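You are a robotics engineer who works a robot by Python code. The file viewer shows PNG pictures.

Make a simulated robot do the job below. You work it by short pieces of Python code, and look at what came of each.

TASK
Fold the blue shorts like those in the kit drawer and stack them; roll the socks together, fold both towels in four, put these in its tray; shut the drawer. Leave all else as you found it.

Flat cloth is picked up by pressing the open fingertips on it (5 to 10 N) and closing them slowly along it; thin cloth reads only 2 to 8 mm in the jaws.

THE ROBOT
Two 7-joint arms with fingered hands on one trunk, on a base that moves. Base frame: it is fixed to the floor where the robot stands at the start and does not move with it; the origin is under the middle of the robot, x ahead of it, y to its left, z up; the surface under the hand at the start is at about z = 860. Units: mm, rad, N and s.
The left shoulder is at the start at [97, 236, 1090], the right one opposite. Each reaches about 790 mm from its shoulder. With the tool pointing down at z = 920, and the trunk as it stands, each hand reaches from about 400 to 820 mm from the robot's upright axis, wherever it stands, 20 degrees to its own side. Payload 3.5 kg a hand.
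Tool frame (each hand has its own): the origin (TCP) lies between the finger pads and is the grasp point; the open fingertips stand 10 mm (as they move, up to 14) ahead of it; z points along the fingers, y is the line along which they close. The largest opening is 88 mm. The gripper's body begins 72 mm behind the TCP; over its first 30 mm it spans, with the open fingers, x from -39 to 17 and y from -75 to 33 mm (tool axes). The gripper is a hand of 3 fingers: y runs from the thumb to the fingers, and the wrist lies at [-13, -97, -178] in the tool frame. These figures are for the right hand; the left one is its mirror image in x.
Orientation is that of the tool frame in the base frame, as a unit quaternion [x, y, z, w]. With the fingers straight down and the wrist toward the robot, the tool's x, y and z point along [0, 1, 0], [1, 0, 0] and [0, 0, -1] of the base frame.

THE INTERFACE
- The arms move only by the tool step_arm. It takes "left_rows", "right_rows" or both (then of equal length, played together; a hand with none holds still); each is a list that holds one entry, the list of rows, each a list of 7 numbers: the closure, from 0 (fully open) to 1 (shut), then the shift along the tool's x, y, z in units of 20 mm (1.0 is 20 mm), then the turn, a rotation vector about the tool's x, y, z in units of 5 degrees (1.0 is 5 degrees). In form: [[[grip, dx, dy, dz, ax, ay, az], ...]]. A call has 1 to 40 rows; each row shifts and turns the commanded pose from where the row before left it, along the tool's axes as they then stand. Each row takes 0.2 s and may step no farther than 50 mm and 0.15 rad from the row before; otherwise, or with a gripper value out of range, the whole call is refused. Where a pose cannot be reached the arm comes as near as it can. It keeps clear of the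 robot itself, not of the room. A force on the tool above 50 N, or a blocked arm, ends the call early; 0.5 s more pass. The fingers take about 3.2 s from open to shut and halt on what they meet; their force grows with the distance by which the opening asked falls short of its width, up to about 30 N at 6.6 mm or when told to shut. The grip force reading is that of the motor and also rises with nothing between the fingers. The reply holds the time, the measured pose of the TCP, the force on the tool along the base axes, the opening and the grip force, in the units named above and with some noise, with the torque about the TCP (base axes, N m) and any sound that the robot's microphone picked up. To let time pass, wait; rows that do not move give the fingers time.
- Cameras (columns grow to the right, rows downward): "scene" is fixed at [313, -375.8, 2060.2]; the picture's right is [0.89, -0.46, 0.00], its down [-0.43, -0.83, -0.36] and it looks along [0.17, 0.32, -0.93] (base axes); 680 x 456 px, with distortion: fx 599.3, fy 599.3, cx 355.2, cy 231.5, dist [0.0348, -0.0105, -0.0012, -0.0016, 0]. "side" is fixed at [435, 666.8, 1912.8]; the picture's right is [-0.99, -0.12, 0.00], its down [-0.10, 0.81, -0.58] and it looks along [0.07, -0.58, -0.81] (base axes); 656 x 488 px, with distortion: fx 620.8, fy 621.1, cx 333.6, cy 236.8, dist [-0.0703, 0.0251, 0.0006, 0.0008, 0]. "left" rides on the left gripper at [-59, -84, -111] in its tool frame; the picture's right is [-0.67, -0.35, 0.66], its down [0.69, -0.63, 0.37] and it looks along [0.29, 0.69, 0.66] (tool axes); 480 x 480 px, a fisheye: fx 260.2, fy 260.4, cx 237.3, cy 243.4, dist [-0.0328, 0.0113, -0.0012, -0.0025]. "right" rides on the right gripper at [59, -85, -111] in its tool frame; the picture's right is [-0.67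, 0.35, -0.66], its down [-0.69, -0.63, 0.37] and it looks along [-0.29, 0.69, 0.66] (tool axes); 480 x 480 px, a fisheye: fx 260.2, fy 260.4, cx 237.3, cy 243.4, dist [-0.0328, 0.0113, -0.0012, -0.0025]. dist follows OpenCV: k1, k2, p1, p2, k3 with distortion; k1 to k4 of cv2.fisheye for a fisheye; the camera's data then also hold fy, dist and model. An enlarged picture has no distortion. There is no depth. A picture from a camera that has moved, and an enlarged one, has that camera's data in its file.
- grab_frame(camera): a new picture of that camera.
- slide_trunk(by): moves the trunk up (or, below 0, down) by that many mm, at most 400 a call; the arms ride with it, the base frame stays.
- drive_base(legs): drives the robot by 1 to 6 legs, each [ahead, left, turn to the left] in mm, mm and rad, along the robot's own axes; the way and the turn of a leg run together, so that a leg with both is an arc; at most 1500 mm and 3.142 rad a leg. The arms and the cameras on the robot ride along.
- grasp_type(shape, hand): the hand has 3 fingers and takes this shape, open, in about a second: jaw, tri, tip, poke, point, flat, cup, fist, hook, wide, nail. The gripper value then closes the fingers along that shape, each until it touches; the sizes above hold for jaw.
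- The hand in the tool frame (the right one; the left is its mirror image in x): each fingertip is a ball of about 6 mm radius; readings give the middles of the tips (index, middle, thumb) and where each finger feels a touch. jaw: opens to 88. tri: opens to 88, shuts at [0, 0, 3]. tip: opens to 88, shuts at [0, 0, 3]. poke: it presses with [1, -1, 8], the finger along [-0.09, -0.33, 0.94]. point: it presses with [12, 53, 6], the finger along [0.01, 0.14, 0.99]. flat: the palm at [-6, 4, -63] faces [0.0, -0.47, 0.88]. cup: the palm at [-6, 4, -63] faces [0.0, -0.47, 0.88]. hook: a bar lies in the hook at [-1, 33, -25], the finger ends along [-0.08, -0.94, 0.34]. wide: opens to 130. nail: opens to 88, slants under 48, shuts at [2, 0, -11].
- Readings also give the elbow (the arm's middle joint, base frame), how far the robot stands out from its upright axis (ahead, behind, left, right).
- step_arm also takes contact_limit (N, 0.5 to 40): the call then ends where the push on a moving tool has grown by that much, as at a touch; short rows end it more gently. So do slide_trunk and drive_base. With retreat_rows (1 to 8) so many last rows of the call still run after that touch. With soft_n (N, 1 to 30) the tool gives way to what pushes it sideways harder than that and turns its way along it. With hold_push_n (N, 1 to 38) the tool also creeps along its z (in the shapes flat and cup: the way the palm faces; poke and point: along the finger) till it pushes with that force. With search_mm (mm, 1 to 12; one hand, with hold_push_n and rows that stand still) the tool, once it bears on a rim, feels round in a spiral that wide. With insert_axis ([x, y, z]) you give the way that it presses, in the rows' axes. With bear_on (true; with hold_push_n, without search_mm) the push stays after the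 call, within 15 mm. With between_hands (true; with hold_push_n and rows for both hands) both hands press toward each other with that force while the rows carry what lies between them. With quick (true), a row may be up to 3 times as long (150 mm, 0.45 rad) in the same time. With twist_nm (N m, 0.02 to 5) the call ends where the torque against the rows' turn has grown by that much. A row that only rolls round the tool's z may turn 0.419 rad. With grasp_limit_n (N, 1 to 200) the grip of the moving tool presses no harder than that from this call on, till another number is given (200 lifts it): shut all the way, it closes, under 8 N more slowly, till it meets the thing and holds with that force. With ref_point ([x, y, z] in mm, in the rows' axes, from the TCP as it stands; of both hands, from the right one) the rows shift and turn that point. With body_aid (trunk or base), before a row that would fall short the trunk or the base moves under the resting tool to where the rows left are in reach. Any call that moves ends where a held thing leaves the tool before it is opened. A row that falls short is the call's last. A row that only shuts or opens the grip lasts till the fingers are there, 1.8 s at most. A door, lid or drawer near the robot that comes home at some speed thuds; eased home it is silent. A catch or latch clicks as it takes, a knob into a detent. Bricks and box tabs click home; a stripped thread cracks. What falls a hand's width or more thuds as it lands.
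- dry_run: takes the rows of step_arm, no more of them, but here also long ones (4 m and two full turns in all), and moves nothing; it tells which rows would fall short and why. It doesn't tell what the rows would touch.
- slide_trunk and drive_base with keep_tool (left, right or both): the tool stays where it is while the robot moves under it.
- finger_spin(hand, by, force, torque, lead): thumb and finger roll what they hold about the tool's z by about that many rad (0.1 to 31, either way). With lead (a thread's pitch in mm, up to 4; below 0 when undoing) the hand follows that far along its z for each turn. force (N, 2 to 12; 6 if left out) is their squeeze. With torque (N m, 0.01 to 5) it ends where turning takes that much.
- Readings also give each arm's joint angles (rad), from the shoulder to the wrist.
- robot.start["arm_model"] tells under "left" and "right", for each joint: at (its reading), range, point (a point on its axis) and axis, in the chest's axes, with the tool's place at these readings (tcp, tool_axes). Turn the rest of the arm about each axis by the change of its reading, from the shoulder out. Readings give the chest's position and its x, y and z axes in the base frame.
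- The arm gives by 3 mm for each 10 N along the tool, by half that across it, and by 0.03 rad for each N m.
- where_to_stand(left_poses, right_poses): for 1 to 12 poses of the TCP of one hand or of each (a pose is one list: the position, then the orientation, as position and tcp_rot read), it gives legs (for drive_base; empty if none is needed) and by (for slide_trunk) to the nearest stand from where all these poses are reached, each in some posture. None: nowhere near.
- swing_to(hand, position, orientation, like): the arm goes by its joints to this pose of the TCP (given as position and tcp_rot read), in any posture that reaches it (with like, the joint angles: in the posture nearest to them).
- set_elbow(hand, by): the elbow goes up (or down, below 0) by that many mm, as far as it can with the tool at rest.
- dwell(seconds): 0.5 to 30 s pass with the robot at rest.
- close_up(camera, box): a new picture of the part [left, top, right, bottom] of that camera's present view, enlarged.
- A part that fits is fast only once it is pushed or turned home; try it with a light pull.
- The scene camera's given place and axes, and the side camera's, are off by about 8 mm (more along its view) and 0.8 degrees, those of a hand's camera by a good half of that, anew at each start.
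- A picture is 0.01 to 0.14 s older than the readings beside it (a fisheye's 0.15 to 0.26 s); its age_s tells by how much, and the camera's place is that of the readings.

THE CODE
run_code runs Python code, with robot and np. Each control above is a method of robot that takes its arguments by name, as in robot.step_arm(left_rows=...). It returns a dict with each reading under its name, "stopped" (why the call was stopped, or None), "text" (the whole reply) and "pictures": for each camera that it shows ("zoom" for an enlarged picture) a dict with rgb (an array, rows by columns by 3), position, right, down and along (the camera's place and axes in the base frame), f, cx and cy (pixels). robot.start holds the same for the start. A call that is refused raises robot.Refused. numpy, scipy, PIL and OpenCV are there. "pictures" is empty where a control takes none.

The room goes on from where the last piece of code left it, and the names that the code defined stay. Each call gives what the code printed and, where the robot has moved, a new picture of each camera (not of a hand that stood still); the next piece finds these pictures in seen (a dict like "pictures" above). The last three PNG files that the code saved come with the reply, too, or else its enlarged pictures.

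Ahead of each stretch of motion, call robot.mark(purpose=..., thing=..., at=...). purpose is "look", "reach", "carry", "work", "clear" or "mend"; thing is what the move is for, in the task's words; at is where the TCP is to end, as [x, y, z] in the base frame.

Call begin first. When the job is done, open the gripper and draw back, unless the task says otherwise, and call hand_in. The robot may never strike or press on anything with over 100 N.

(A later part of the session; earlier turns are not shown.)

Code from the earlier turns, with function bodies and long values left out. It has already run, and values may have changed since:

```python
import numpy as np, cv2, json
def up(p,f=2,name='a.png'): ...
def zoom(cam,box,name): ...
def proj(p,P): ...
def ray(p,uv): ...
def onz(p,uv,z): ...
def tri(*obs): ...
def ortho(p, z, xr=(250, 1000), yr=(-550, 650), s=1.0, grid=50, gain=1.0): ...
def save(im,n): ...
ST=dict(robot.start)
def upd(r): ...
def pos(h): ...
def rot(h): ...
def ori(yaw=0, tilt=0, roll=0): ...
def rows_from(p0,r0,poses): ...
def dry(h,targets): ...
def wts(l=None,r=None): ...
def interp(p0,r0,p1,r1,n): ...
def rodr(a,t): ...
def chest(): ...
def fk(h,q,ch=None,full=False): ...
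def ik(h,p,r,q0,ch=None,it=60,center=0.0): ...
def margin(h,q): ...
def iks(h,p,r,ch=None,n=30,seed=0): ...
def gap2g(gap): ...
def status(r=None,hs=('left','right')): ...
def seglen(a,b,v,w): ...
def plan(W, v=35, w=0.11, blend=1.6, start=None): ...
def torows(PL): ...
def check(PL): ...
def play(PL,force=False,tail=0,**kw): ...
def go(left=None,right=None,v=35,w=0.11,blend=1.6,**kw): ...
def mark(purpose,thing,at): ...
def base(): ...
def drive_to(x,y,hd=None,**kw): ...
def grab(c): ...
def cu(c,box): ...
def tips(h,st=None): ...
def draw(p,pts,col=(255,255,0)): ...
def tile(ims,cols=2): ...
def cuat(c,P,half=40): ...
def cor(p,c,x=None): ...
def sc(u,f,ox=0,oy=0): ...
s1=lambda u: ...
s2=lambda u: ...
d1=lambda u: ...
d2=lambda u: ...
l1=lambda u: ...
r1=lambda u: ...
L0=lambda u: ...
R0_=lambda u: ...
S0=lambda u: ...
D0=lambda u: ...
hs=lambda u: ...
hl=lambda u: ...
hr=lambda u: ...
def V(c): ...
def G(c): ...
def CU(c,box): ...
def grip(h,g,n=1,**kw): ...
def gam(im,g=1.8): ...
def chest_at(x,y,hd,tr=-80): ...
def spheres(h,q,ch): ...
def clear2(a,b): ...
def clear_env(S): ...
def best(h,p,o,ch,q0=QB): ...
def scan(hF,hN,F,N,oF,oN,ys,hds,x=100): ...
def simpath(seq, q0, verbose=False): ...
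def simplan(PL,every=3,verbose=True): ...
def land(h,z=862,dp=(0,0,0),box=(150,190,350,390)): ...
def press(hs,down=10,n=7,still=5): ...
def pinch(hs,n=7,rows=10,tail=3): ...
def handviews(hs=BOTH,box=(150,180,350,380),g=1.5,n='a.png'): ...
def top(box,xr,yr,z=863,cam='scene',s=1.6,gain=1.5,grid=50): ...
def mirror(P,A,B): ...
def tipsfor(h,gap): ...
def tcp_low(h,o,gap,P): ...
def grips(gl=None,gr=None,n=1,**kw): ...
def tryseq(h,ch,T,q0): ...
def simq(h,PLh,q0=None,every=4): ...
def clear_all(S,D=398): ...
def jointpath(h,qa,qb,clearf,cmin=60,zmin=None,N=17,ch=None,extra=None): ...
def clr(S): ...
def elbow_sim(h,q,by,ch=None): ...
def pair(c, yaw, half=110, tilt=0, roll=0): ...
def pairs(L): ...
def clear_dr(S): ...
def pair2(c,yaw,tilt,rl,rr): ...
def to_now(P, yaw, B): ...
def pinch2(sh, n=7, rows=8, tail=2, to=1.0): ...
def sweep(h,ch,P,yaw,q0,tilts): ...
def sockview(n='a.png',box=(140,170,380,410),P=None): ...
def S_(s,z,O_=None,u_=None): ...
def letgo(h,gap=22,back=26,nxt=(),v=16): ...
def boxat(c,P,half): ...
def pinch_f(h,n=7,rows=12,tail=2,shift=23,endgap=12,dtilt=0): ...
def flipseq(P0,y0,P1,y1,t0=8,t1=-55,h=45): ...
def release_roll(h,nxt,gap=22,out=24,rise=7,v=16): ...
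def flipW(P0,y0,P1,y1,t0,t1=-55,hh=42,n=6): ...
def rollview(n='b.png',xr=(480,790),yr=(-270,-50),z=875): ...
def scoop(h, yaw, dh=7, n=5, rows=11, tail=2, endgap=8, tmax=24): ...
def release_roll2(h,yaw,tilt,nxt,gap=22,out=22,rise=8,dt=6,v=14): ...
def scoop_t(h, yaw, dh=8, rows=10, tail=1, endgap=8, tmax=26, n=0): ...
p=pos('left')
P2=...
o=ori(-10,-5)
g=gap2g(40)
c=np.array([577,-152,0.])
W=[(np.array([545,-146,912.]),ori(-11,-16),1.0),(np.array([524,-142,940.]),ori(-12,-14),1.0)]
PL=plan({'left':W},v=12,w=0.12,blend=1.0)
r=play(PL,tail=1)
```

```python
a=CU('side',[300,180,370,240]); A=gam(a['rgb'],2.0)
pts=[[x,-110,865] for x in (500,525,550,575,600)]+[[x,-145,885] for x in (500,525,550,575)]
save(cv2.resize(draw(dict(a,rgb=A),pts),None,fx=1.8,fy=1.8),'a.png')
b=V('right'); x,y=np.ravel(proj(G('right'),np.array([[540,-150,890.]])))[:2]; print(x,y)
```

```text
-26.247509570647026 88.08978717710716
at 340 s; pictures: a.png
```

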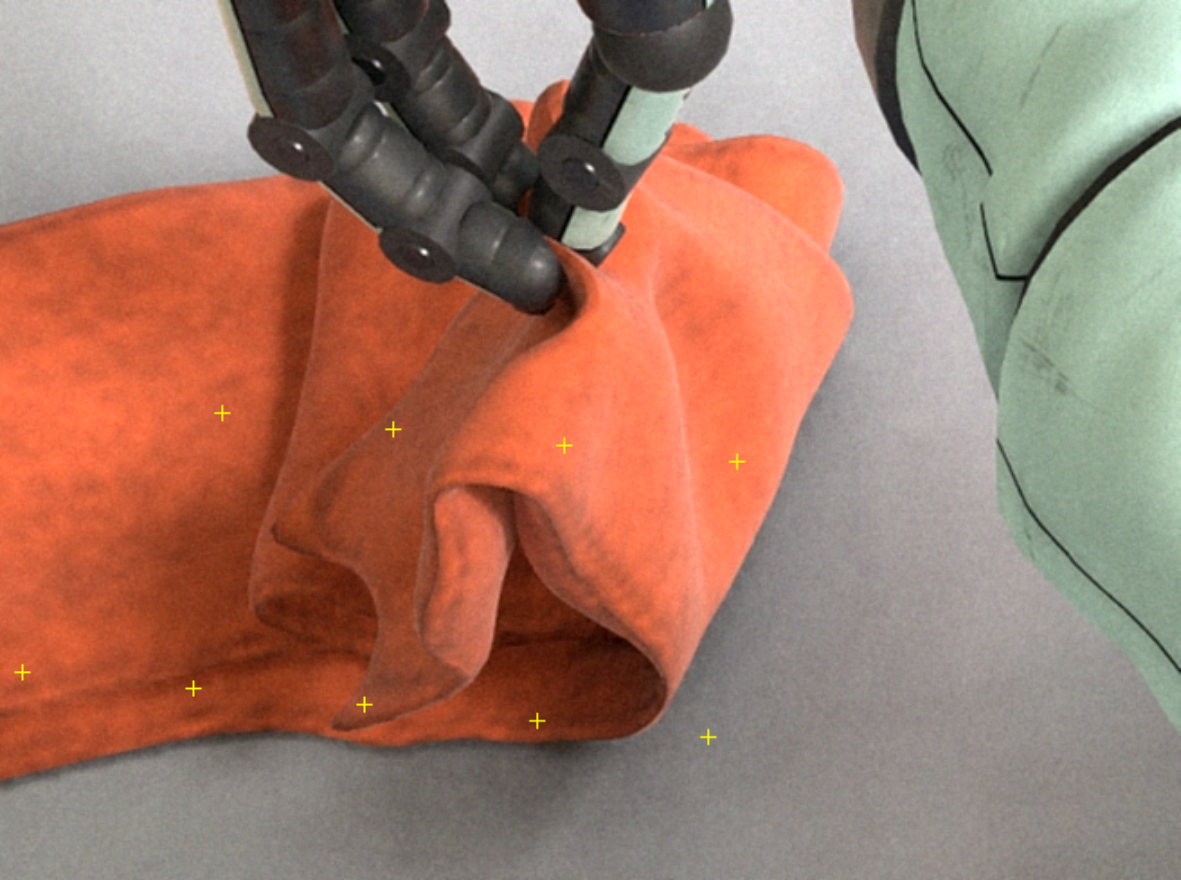

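```python
W=[(np.array([510,-146,949.]),ori(-16,-50),1.0)]
PL=plan({'left':W},v=12,w=0.12,blend=1.0); print(simplan(PL,verbose=False))
r=play(PL,tail=1); status(r,['left'])
sockview('a.png',P=np.array([535,-150,895.]))
```

```text
[145.4  119.91   0.22]
stopped: None | t 341.2 {"left joints allow a turn about the tool's z of": [0.873, -0.873]}
left p [510.0, -146.9, 949.5] F [-0.6, 0.9, 0.2] gap 0.3 gf 30.2 q [2.04, 0.74, -1.66, 1.55, 2.64, -1.82, 1.28] el [406.0, 66.0, 1199.0]
base [70.7, -278.3, 0.134] trunk [-171.0, 284.0]
at 341 s; pictures: scene, left, side, a.png
```

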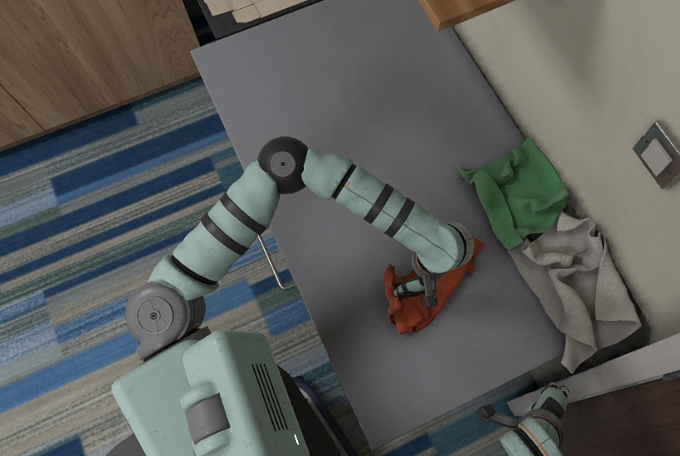

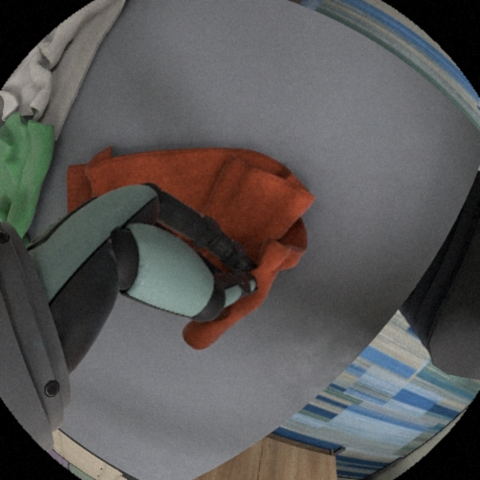

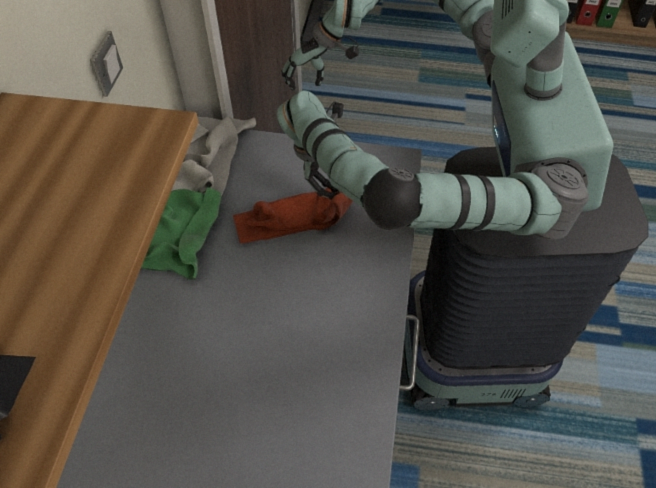

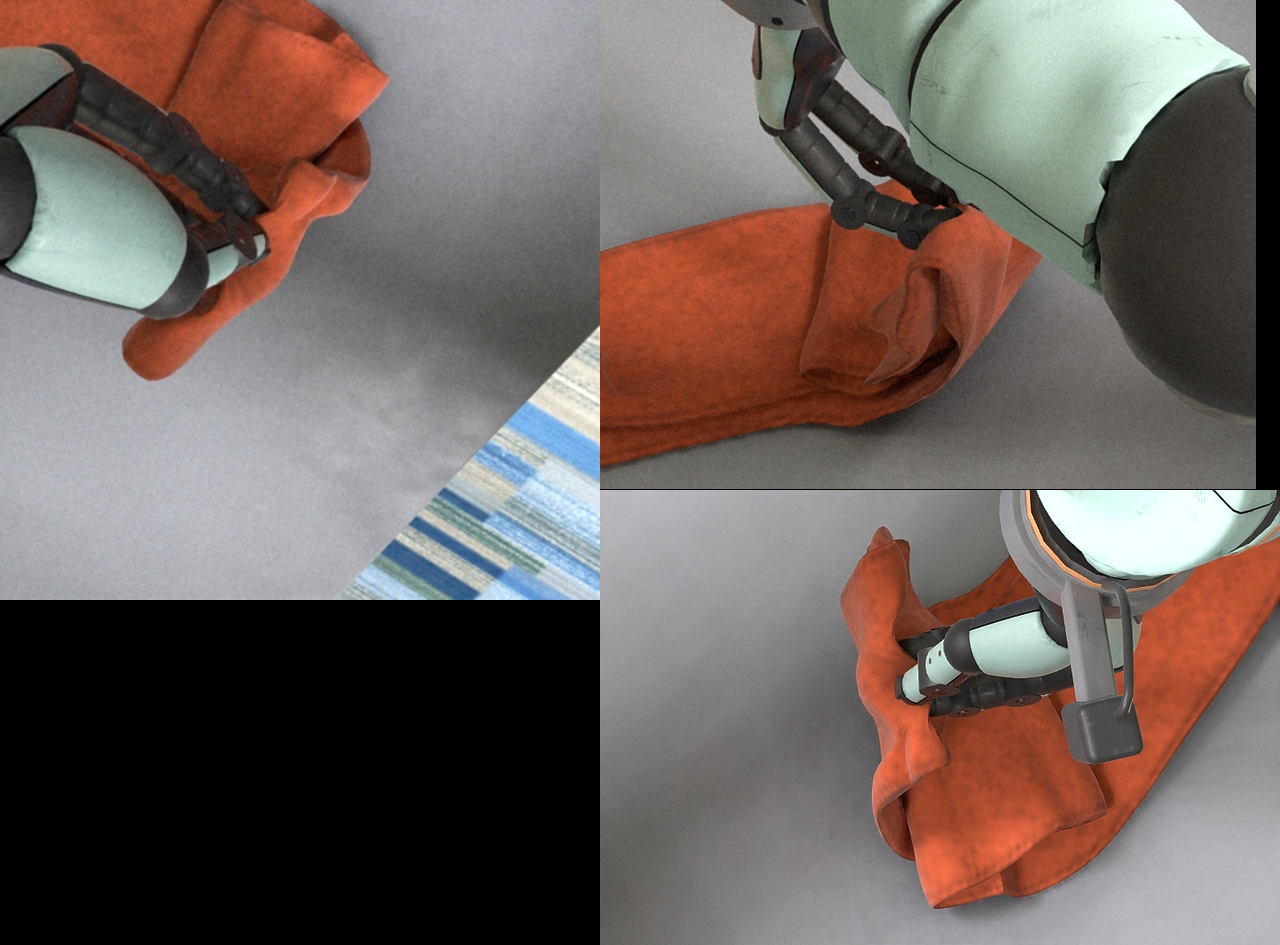

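```python
W=[(np.array([536,-154,934.]),ori(-20,-50),1.0),(np.array([557,-160,913.]),ori(-22,-50),1.0),(np.array([566,-162,897.]),ori(-22,-50),1.0)]
PL=plan({'left':W},v=11,w=0.12,blend=1.0); print(simplan(PL,verbose=False))
r=play(PL,tail=1); status(r,['left'])
sockview('a.png',P=np.array([550,-150,885.]))
```

```text
[138.8   67.9    0.23]
stopped: None | t 343.6 {"left joints allow a turn about the tool's z of": [0.873, -1.047]}
left p [565.8, -162.0, 896.0] F [-1.0, 2.6, 3.3] gap 0.3 gf 30.1 q [1.91, 0.53, -1.64, 1.18, 2.57, -1.86, 1.06] el [432.0, 18.0, 1146.0]
base [70.7, -278.3, 0.134] trunk [-171.0, 284.0]
at 344 s; pictures: scene, left, side, a.png
```

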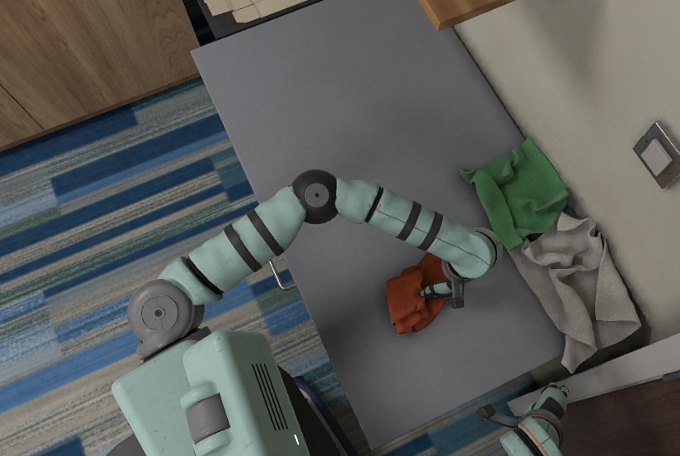

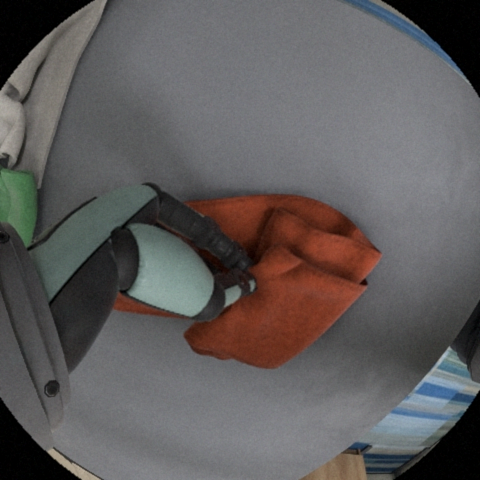

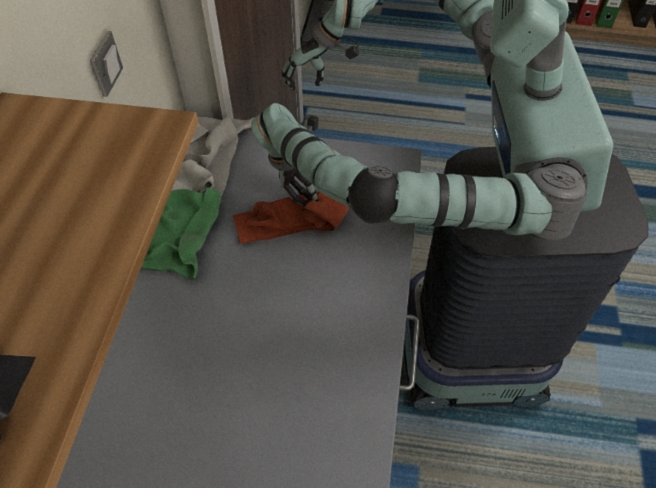

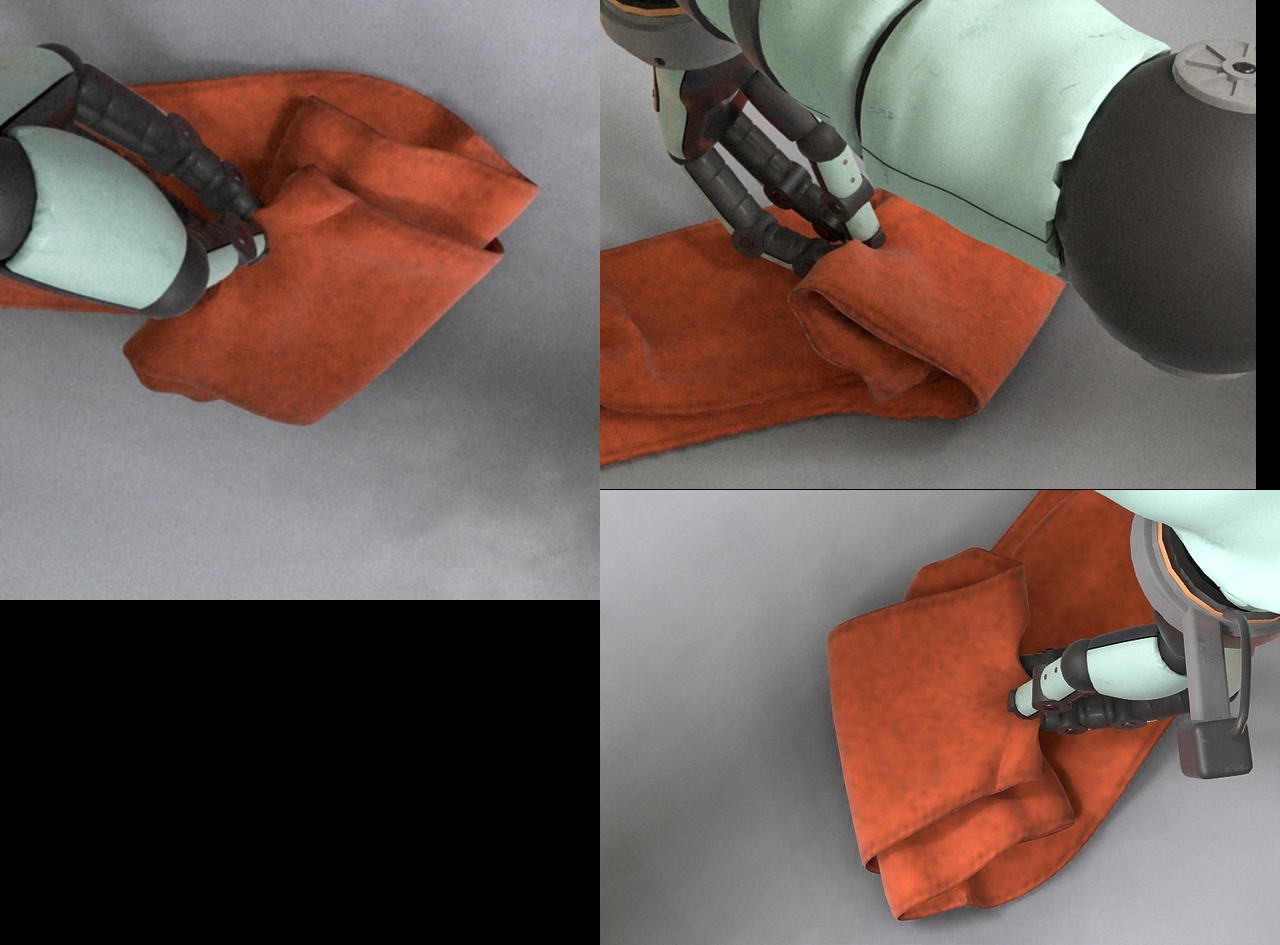

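```python
g=gap2g(46)
PL=release_roll2('left',-22,-50,[(np.array([582,-168,940.]),ori(-20,-28),gap2g(30)),(np.array([516,-148,935.]),ori(-18,8),g)],gap=18,out=18,rise=5,dt=4)
print(len(PL['left']),simplan(PL,verbose=False))
mark('clear','socks',[516,-148,935])
r=play(PL,tail=2); status(r,['left'])
sockview('a.png',P=np.array([550,-150,875.])); rollview(z=880,xr=(460,770))
```

```text
16 [139.95  67.73   0.14]
stopped: None | t 347.4 {'left_mean force': [1.49, -0.75, 0.56], 'right_mean force': [-0.94, 0.01, 0.27], "left joints allow a turn about the tool's z of": [0.698, -0.873]}
left p [516.6, -146.7, 934.4] F [1.0, -1.4, 0.7] gap 44.9 gf 0.0 q [1.83, 1.13, -1.53, 2.38, 1.18, -1.29, 1.82] el [346.0, 175.0, 1171.9]
base [70.7, -278.3, 0.134] trunk [-171.0, 284.0]
at 347 s; pictures: scene, left, side, a.png, b.png
```

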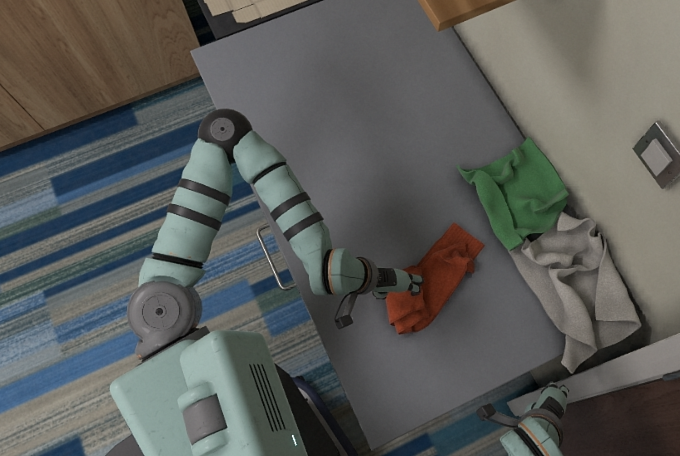

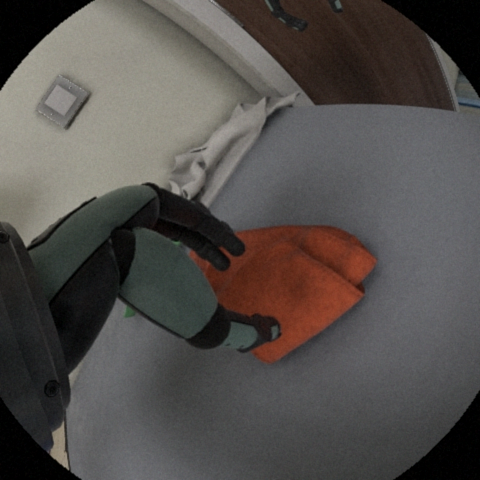

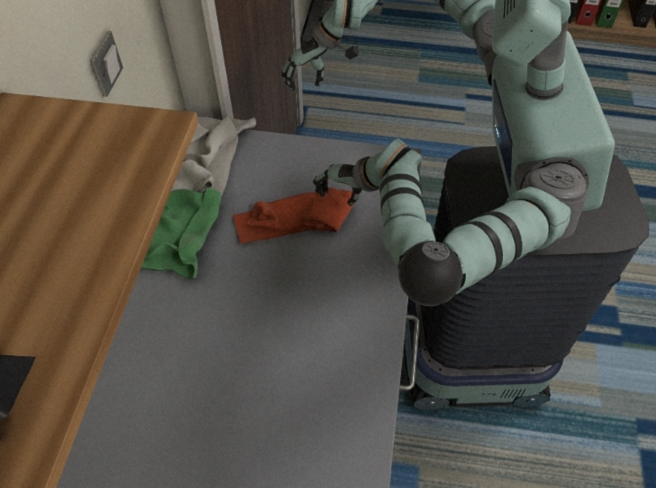

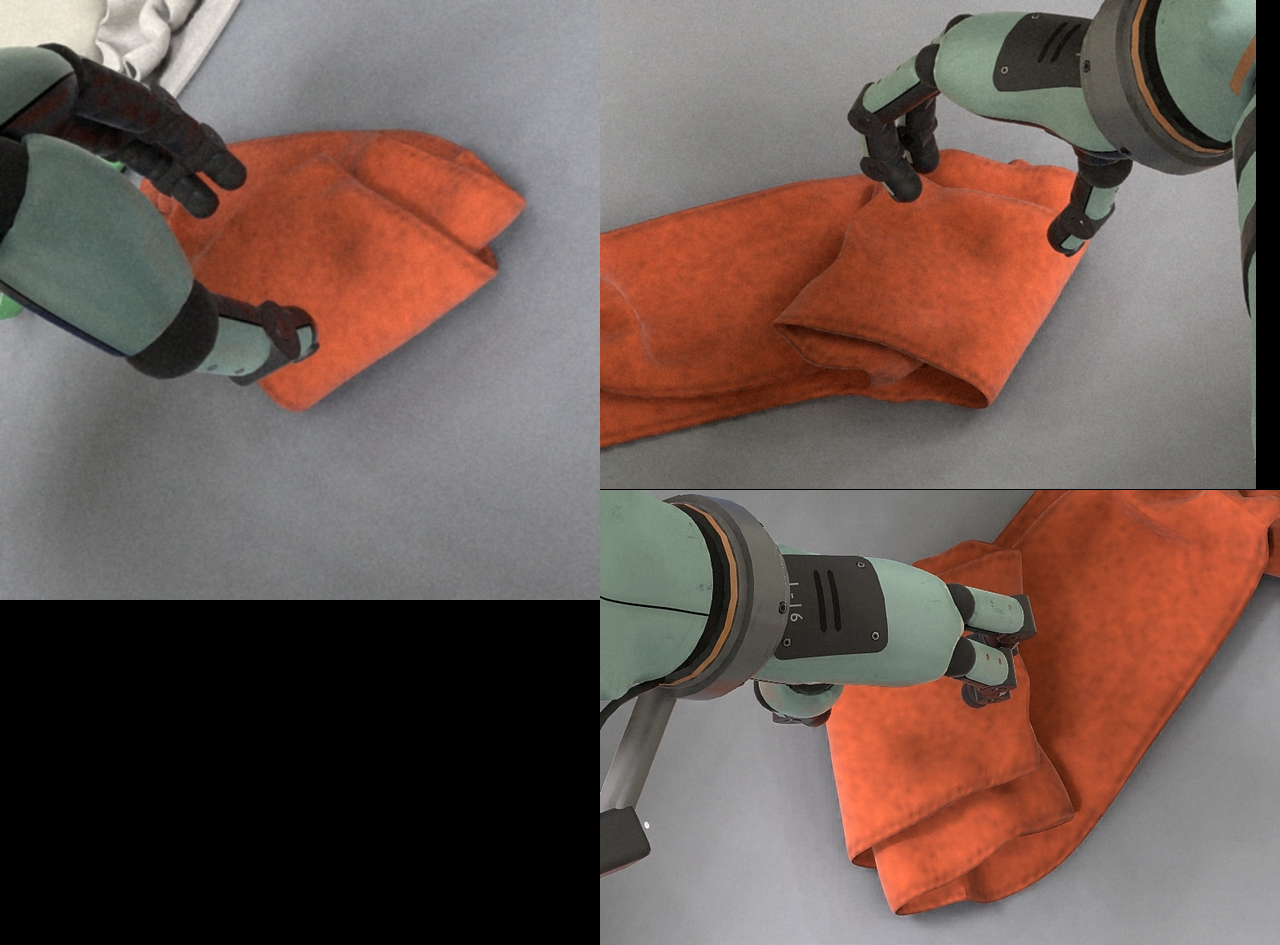

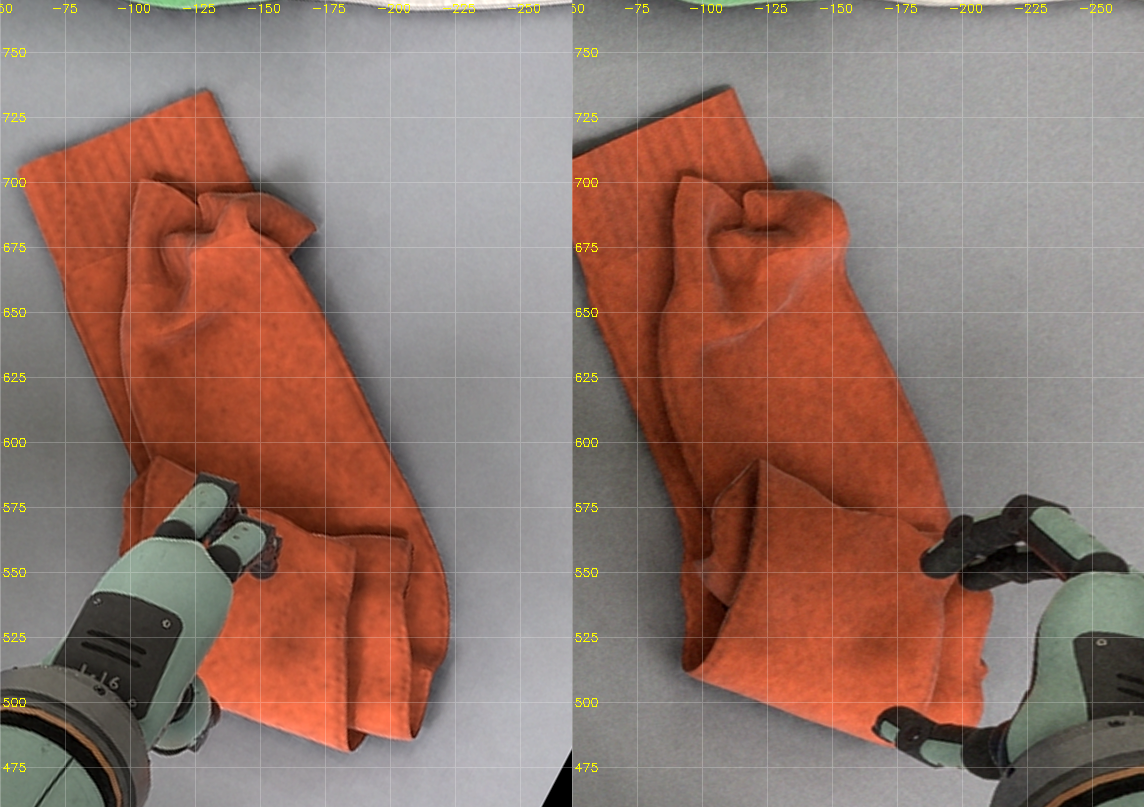

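```python
o=ori(-18,10); g=gap2g(46); c=np.array([509,-153,0.])
PL=plan({'left':[(c+[1,0,915],o,g),(c+[0,0,880],o,g)]},v=14,w=0.13,blend=1.0); print(simplan(PL,verbose=False))
mark('reach','socks',c+[0,0,875])
r=play(PL,tail=0)
r=press(['left'],down=6,n=6,still=5); status(r,['left']); print(tips('left').round(1),ST['left_torque'])
sockview('a.png')
```

```text
[220.68  64.18   0.12]
stopped: None | t 350.4 {'left_mean force': [1.09, 0.02, 5.31], 'right_mean force': [-0.77, -0.11, -0.08], "left joints allow a turn about the tool's z of": [0.873, -0.698]}
left p [509.3, -153.4, 876.2] F [1.1, 0.0, 6.5] gap 45.6 gf 0.2 q [1.64, 1.05, -1.57, 2.39, 0.91, -1.35, 1.96] el [359.0, 172.0, 1119.0]
base [70.7, -278.3, 0.134] trunk [-171.0, 284.0]
[[ 534.6 -167.8  878.7]
 [ 540.5 -153.7  878.4]
 [ 482.3 -144.3  869.3]] [0.16, 0.16, 0.04]
at 350 s; pictures: scene, left, side, a.png
```

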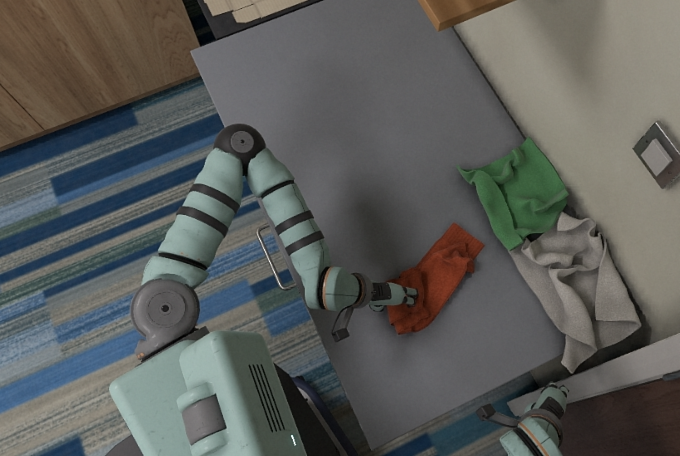

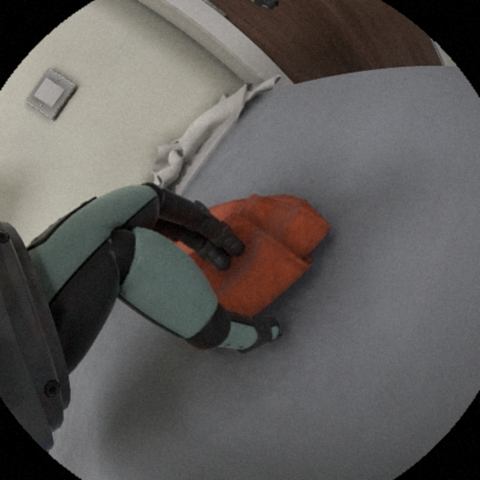

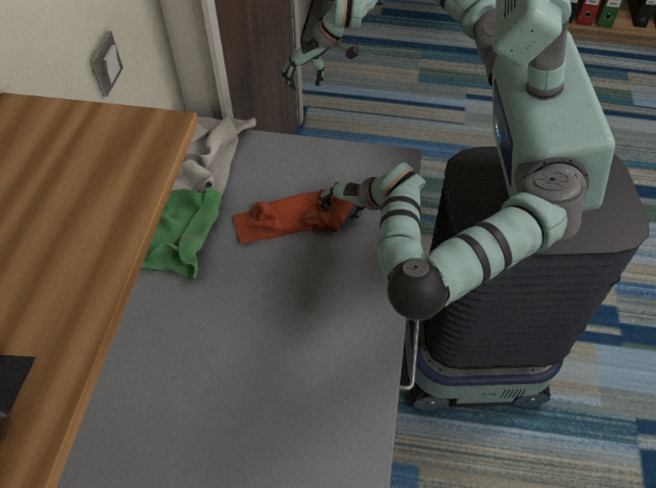

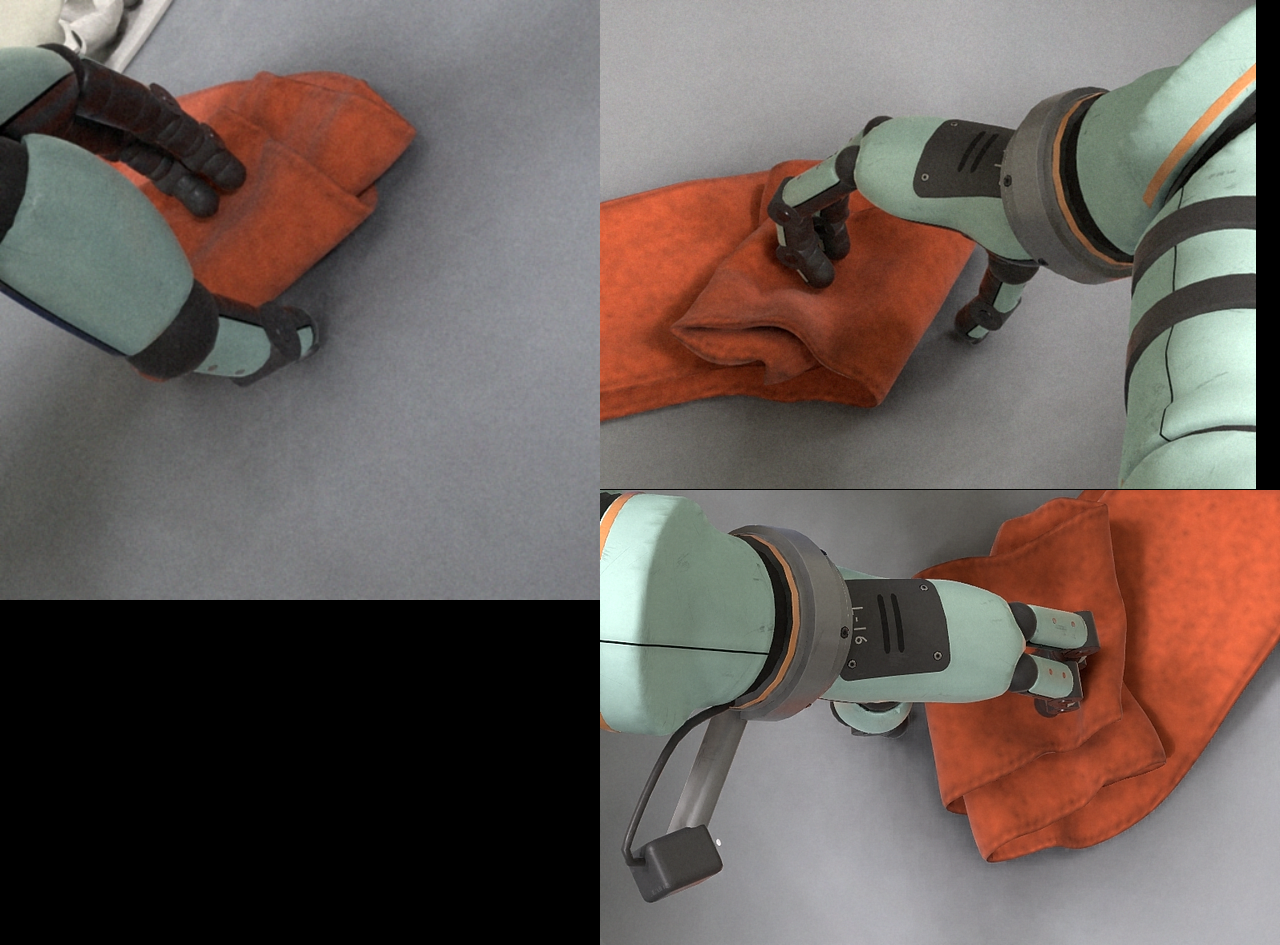

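```python
mark('work','socks',[636,-149,891])
r=scoop('left',-18,dh=7,n=5,rows=12); print(ST['left_finger_gap'],pos('left'))
if ST['left_finger_gap']>3:
    W=flipW(pos('left'),-18,np.array([646,-146,897.]),18,22,-44,54)+[(np.array([637,-149,891.]),ori(18,-48),1.0)]
    PL=plan({'left':W},v=14,w=0.12,blend=1.0); print(len(PL['left']),simplan(PL,verbose=False))
    r=play(PL,tail=1)
status(r,['left']); print(tips('left').round(1))
sockview('a.png',P=np.array([615,-155,875.]))
```

```text
8.8 [ 527.2 -159.1  876.3]
16 [145.95  57.14   0.14]
stopped: None | t 356.9 {"left joints allow a turn about the tool's z of": [1.222, -0.349]}
left p [637.6, -150.1, 889.7] F [1.8, -0.1, 1.7] gap 2.7 gf 29.6 q [1.79, 0.46, -1.49, 0.8, 2.51, -1.92, 1.48] el [436.0, 9.0, 1113.0]
base [70.7, -278.3, 0.134] trunk [-173.0, 282.0]
[[ 642.8 -153.4  882.1]
 [ 636.8 -139.6  883.5]
 [ 632.3 -153.2  894.2]]
at 357 s; pictures: scene, left, side, a.png
```

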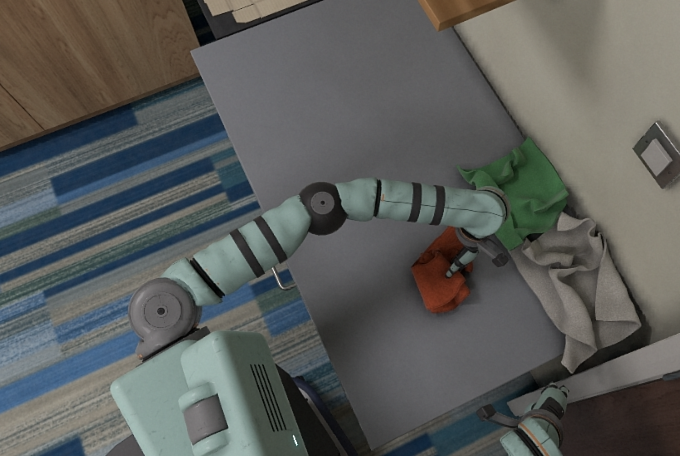

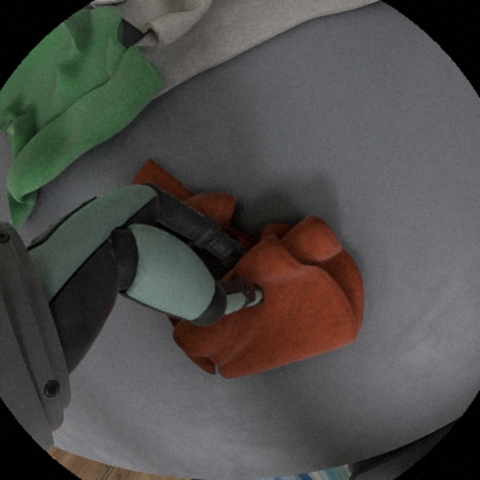

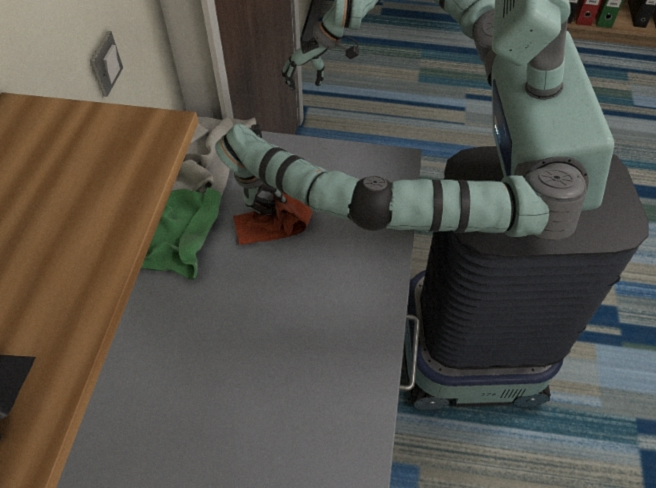

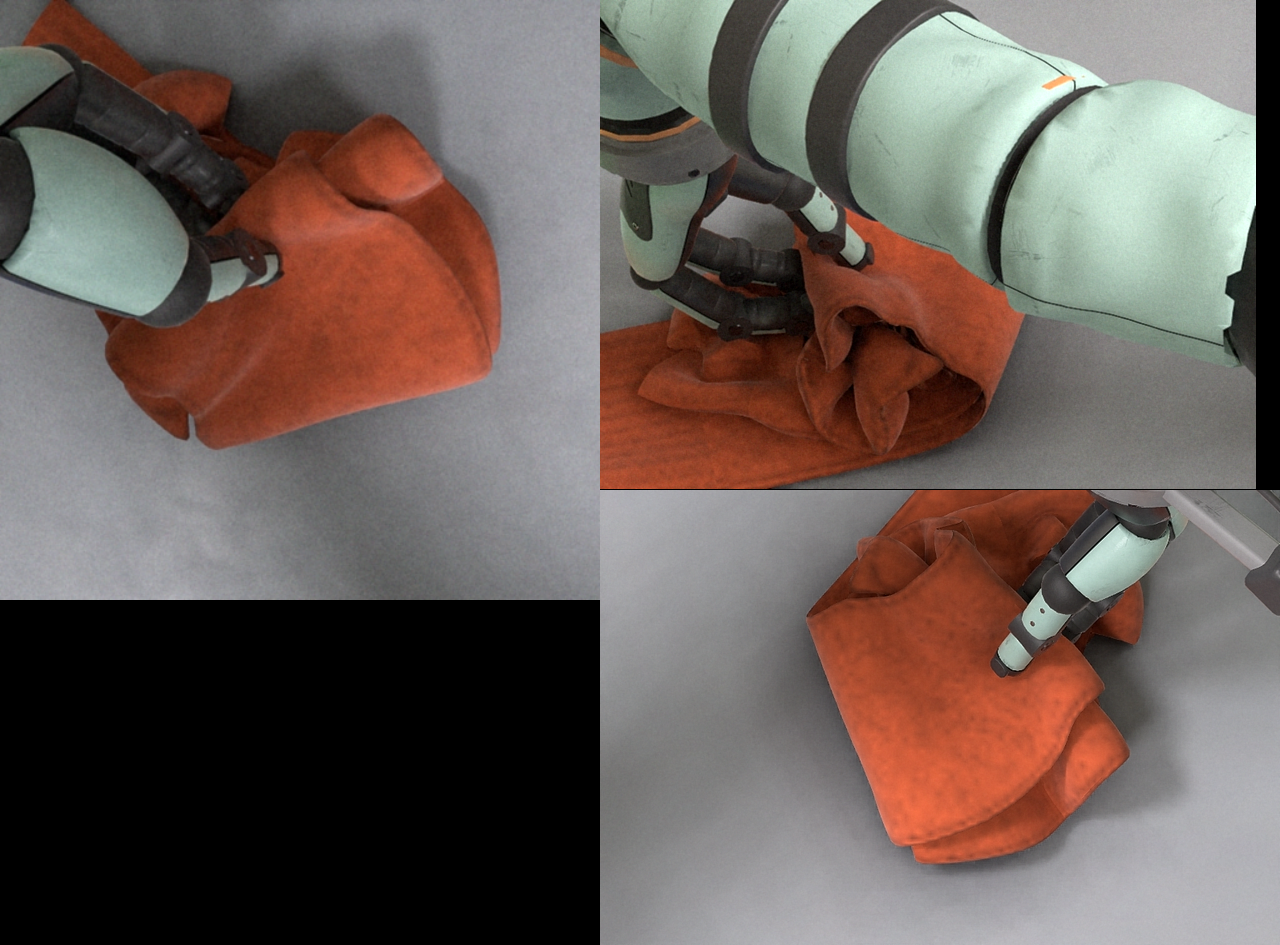

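```python
g=gap2g(50)
PL=release_roll2('left',18,-48,[(np.array([660,-142,942.]),ori(16,-25),gap2g(30)),(np.array([590,-160,950.]),ori(6,10),g)])
print(len(PL['left']),simplan(PL,verbose=False))
mark('clear','socks',[590,-160,950])
r=play(PL,tail=2); status(r,['left'])
sockview('a.png',P=np.array([615,-150,875.])); rollview(z=885)
```

```text
17 [132.83  63.77   0.34]
stopped: None | t 361.3 {'left_mean force': [2.96, 0.57, 0.27], 'right_mean force': [-0.63, 0.57, 0.27], "left joints allow a turn about the tool's z of": [2.793, -1.396]}
left p [589.5, -159.3, 950.3] F [3.0, 0.3, 0.2] gap 47.9 gf 0.1 q [2.01, 0.88, -1.65, 2.08, 1.37, -1.55, 2.25] el [388.0, 104.0, 1202.0]
base [70.7, -278.3, 0.134] trunk [-173.0, 282.0]
at 361 s; pictures: scene, left, side, a.png, b.png
```

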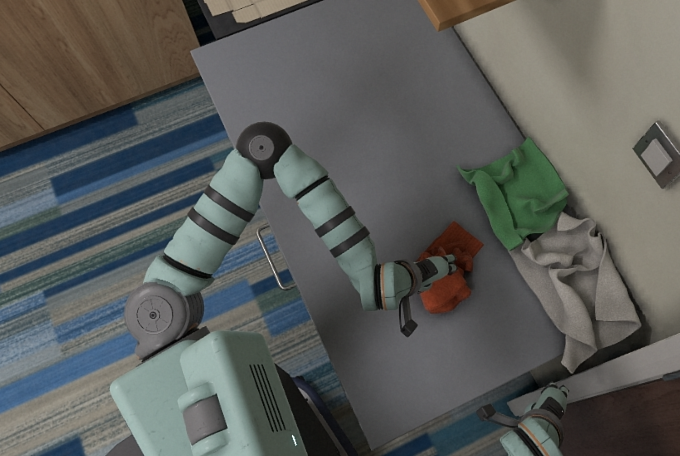

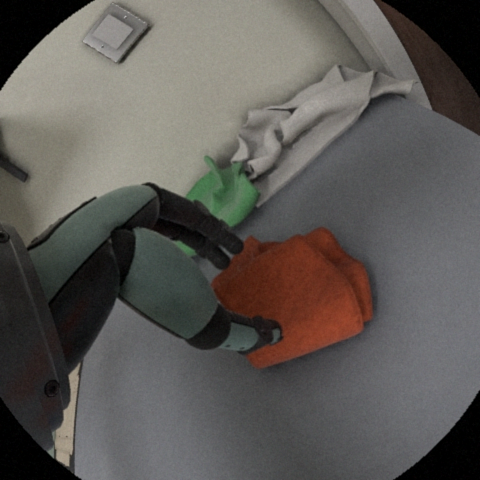

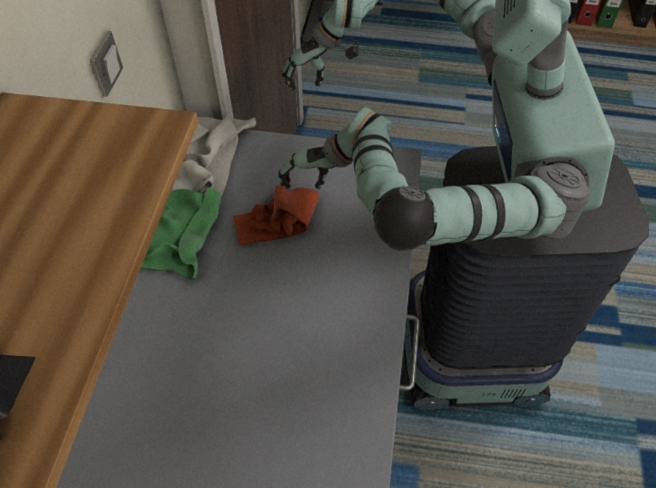

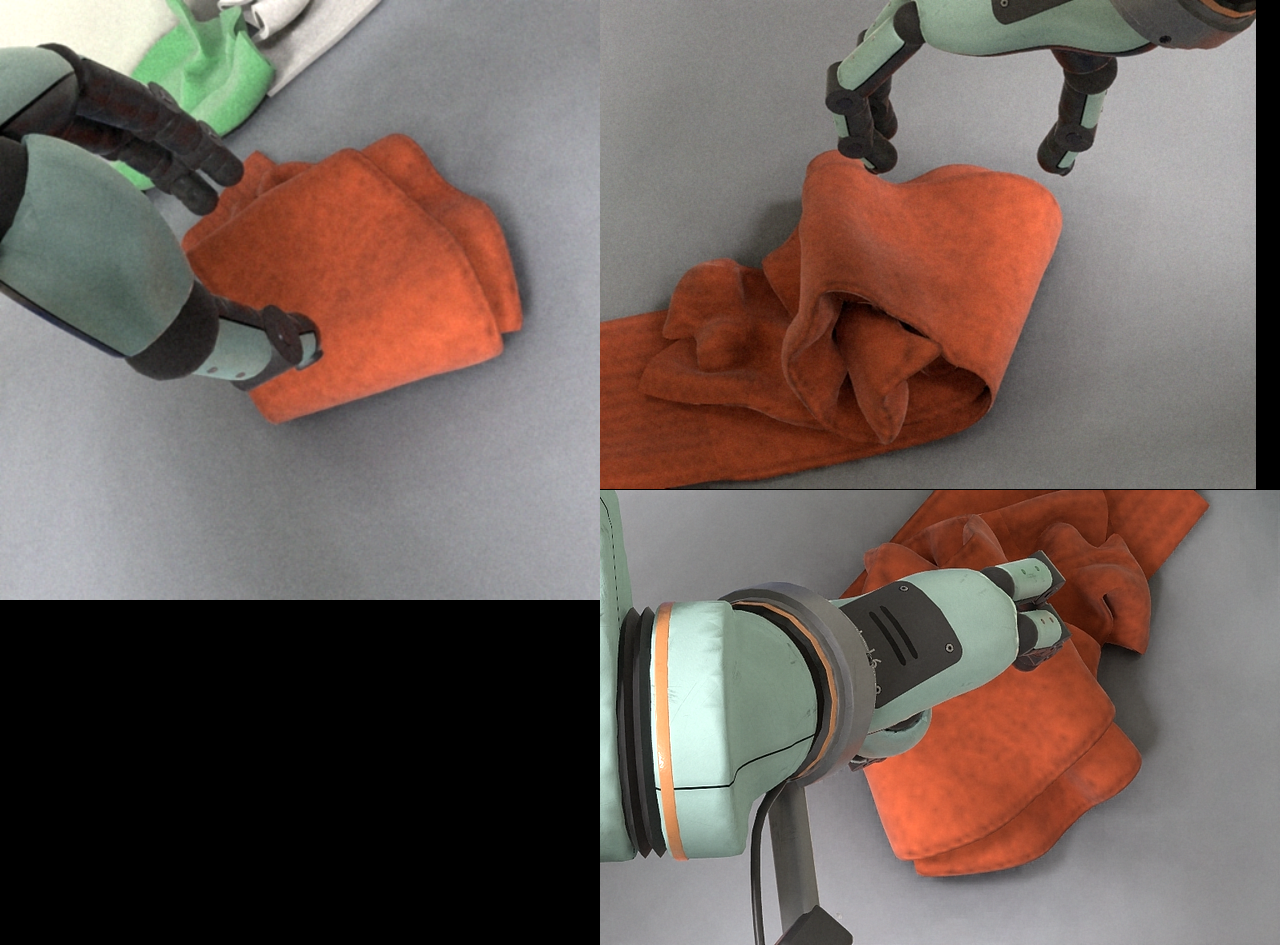

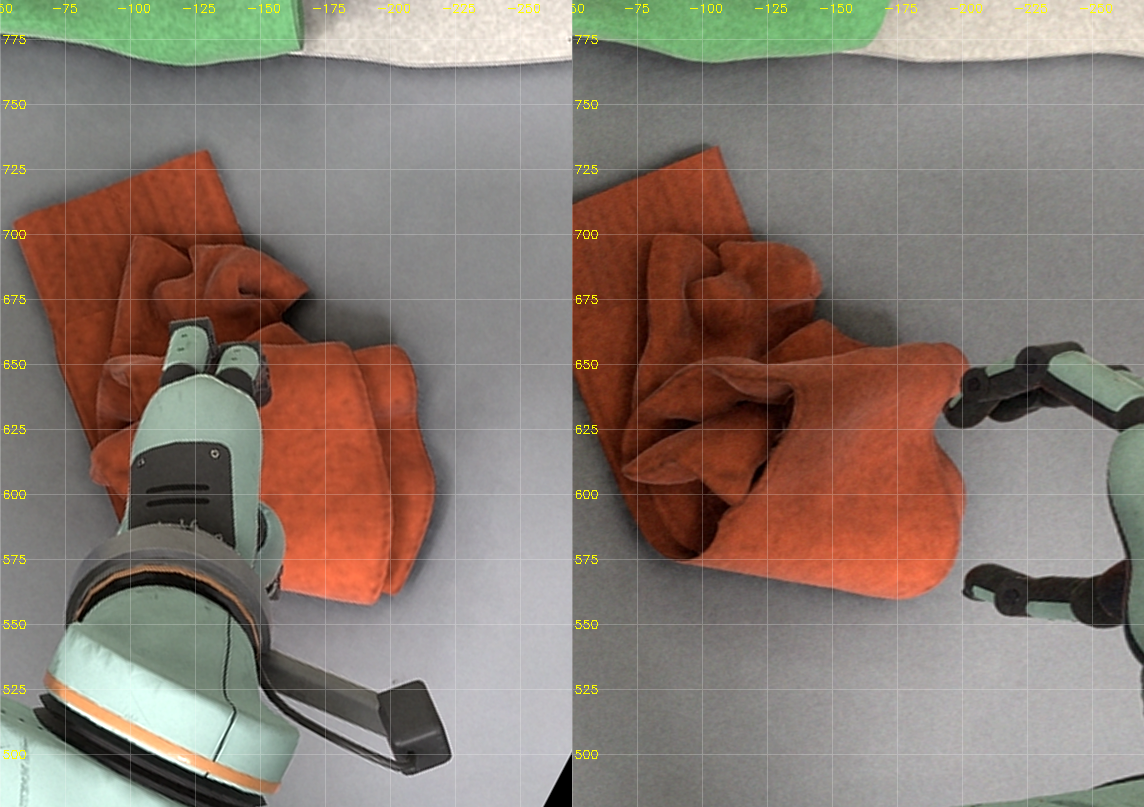

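```python
o=ori(-6,10); g=gap2g(50); c=np.array([584,-148,0.])
PL=plan({'left':[(c+[0,0,925],o,g),(c+[0,0,880],o,g)]},v=14,w=0.13,blend=1.0); print(simplan(PL,verbose=False))
mark('reach','socks',c+[0,0,876])
r=play(PL,tail=0)
r=press(['left'],down=6,n=6,still=5); status(r,['left']); print(tips('left').round(1),ST['left_torque'])
sockview('a.png'); rollview(z=878)
```

```text
[140.81  64.17   0.39]
stopped: None | t 365.0 {'left_mean force': [0.24, 0.58, 6.28], 'right_mean force': [-0.16, 0.72, 0.24], "left joints allow a turn about the tool's z of": [0.873, -0.698]}
left p [584.5, -147.5, 876.6] F [-0.1, 0.1, 7.1] gap 50.3 gf 0.0 q [1.78, 0.93, -1.67, 2.11, 1.0, -1.33, 2.06] el [385.0, 136.0, 1143.0]
base [70.7, -278.3, 0.134] trunk [-173.0, 282.0]
[[ 614.9 -156.2  878.5]
 [ 616.1 -142.2  879.2]
 [ 553.4 -144.9  868.4]] [0.07, -0.1, 0.03]
at 366 s; pictures: scene, left, side, a.png, b.png
```

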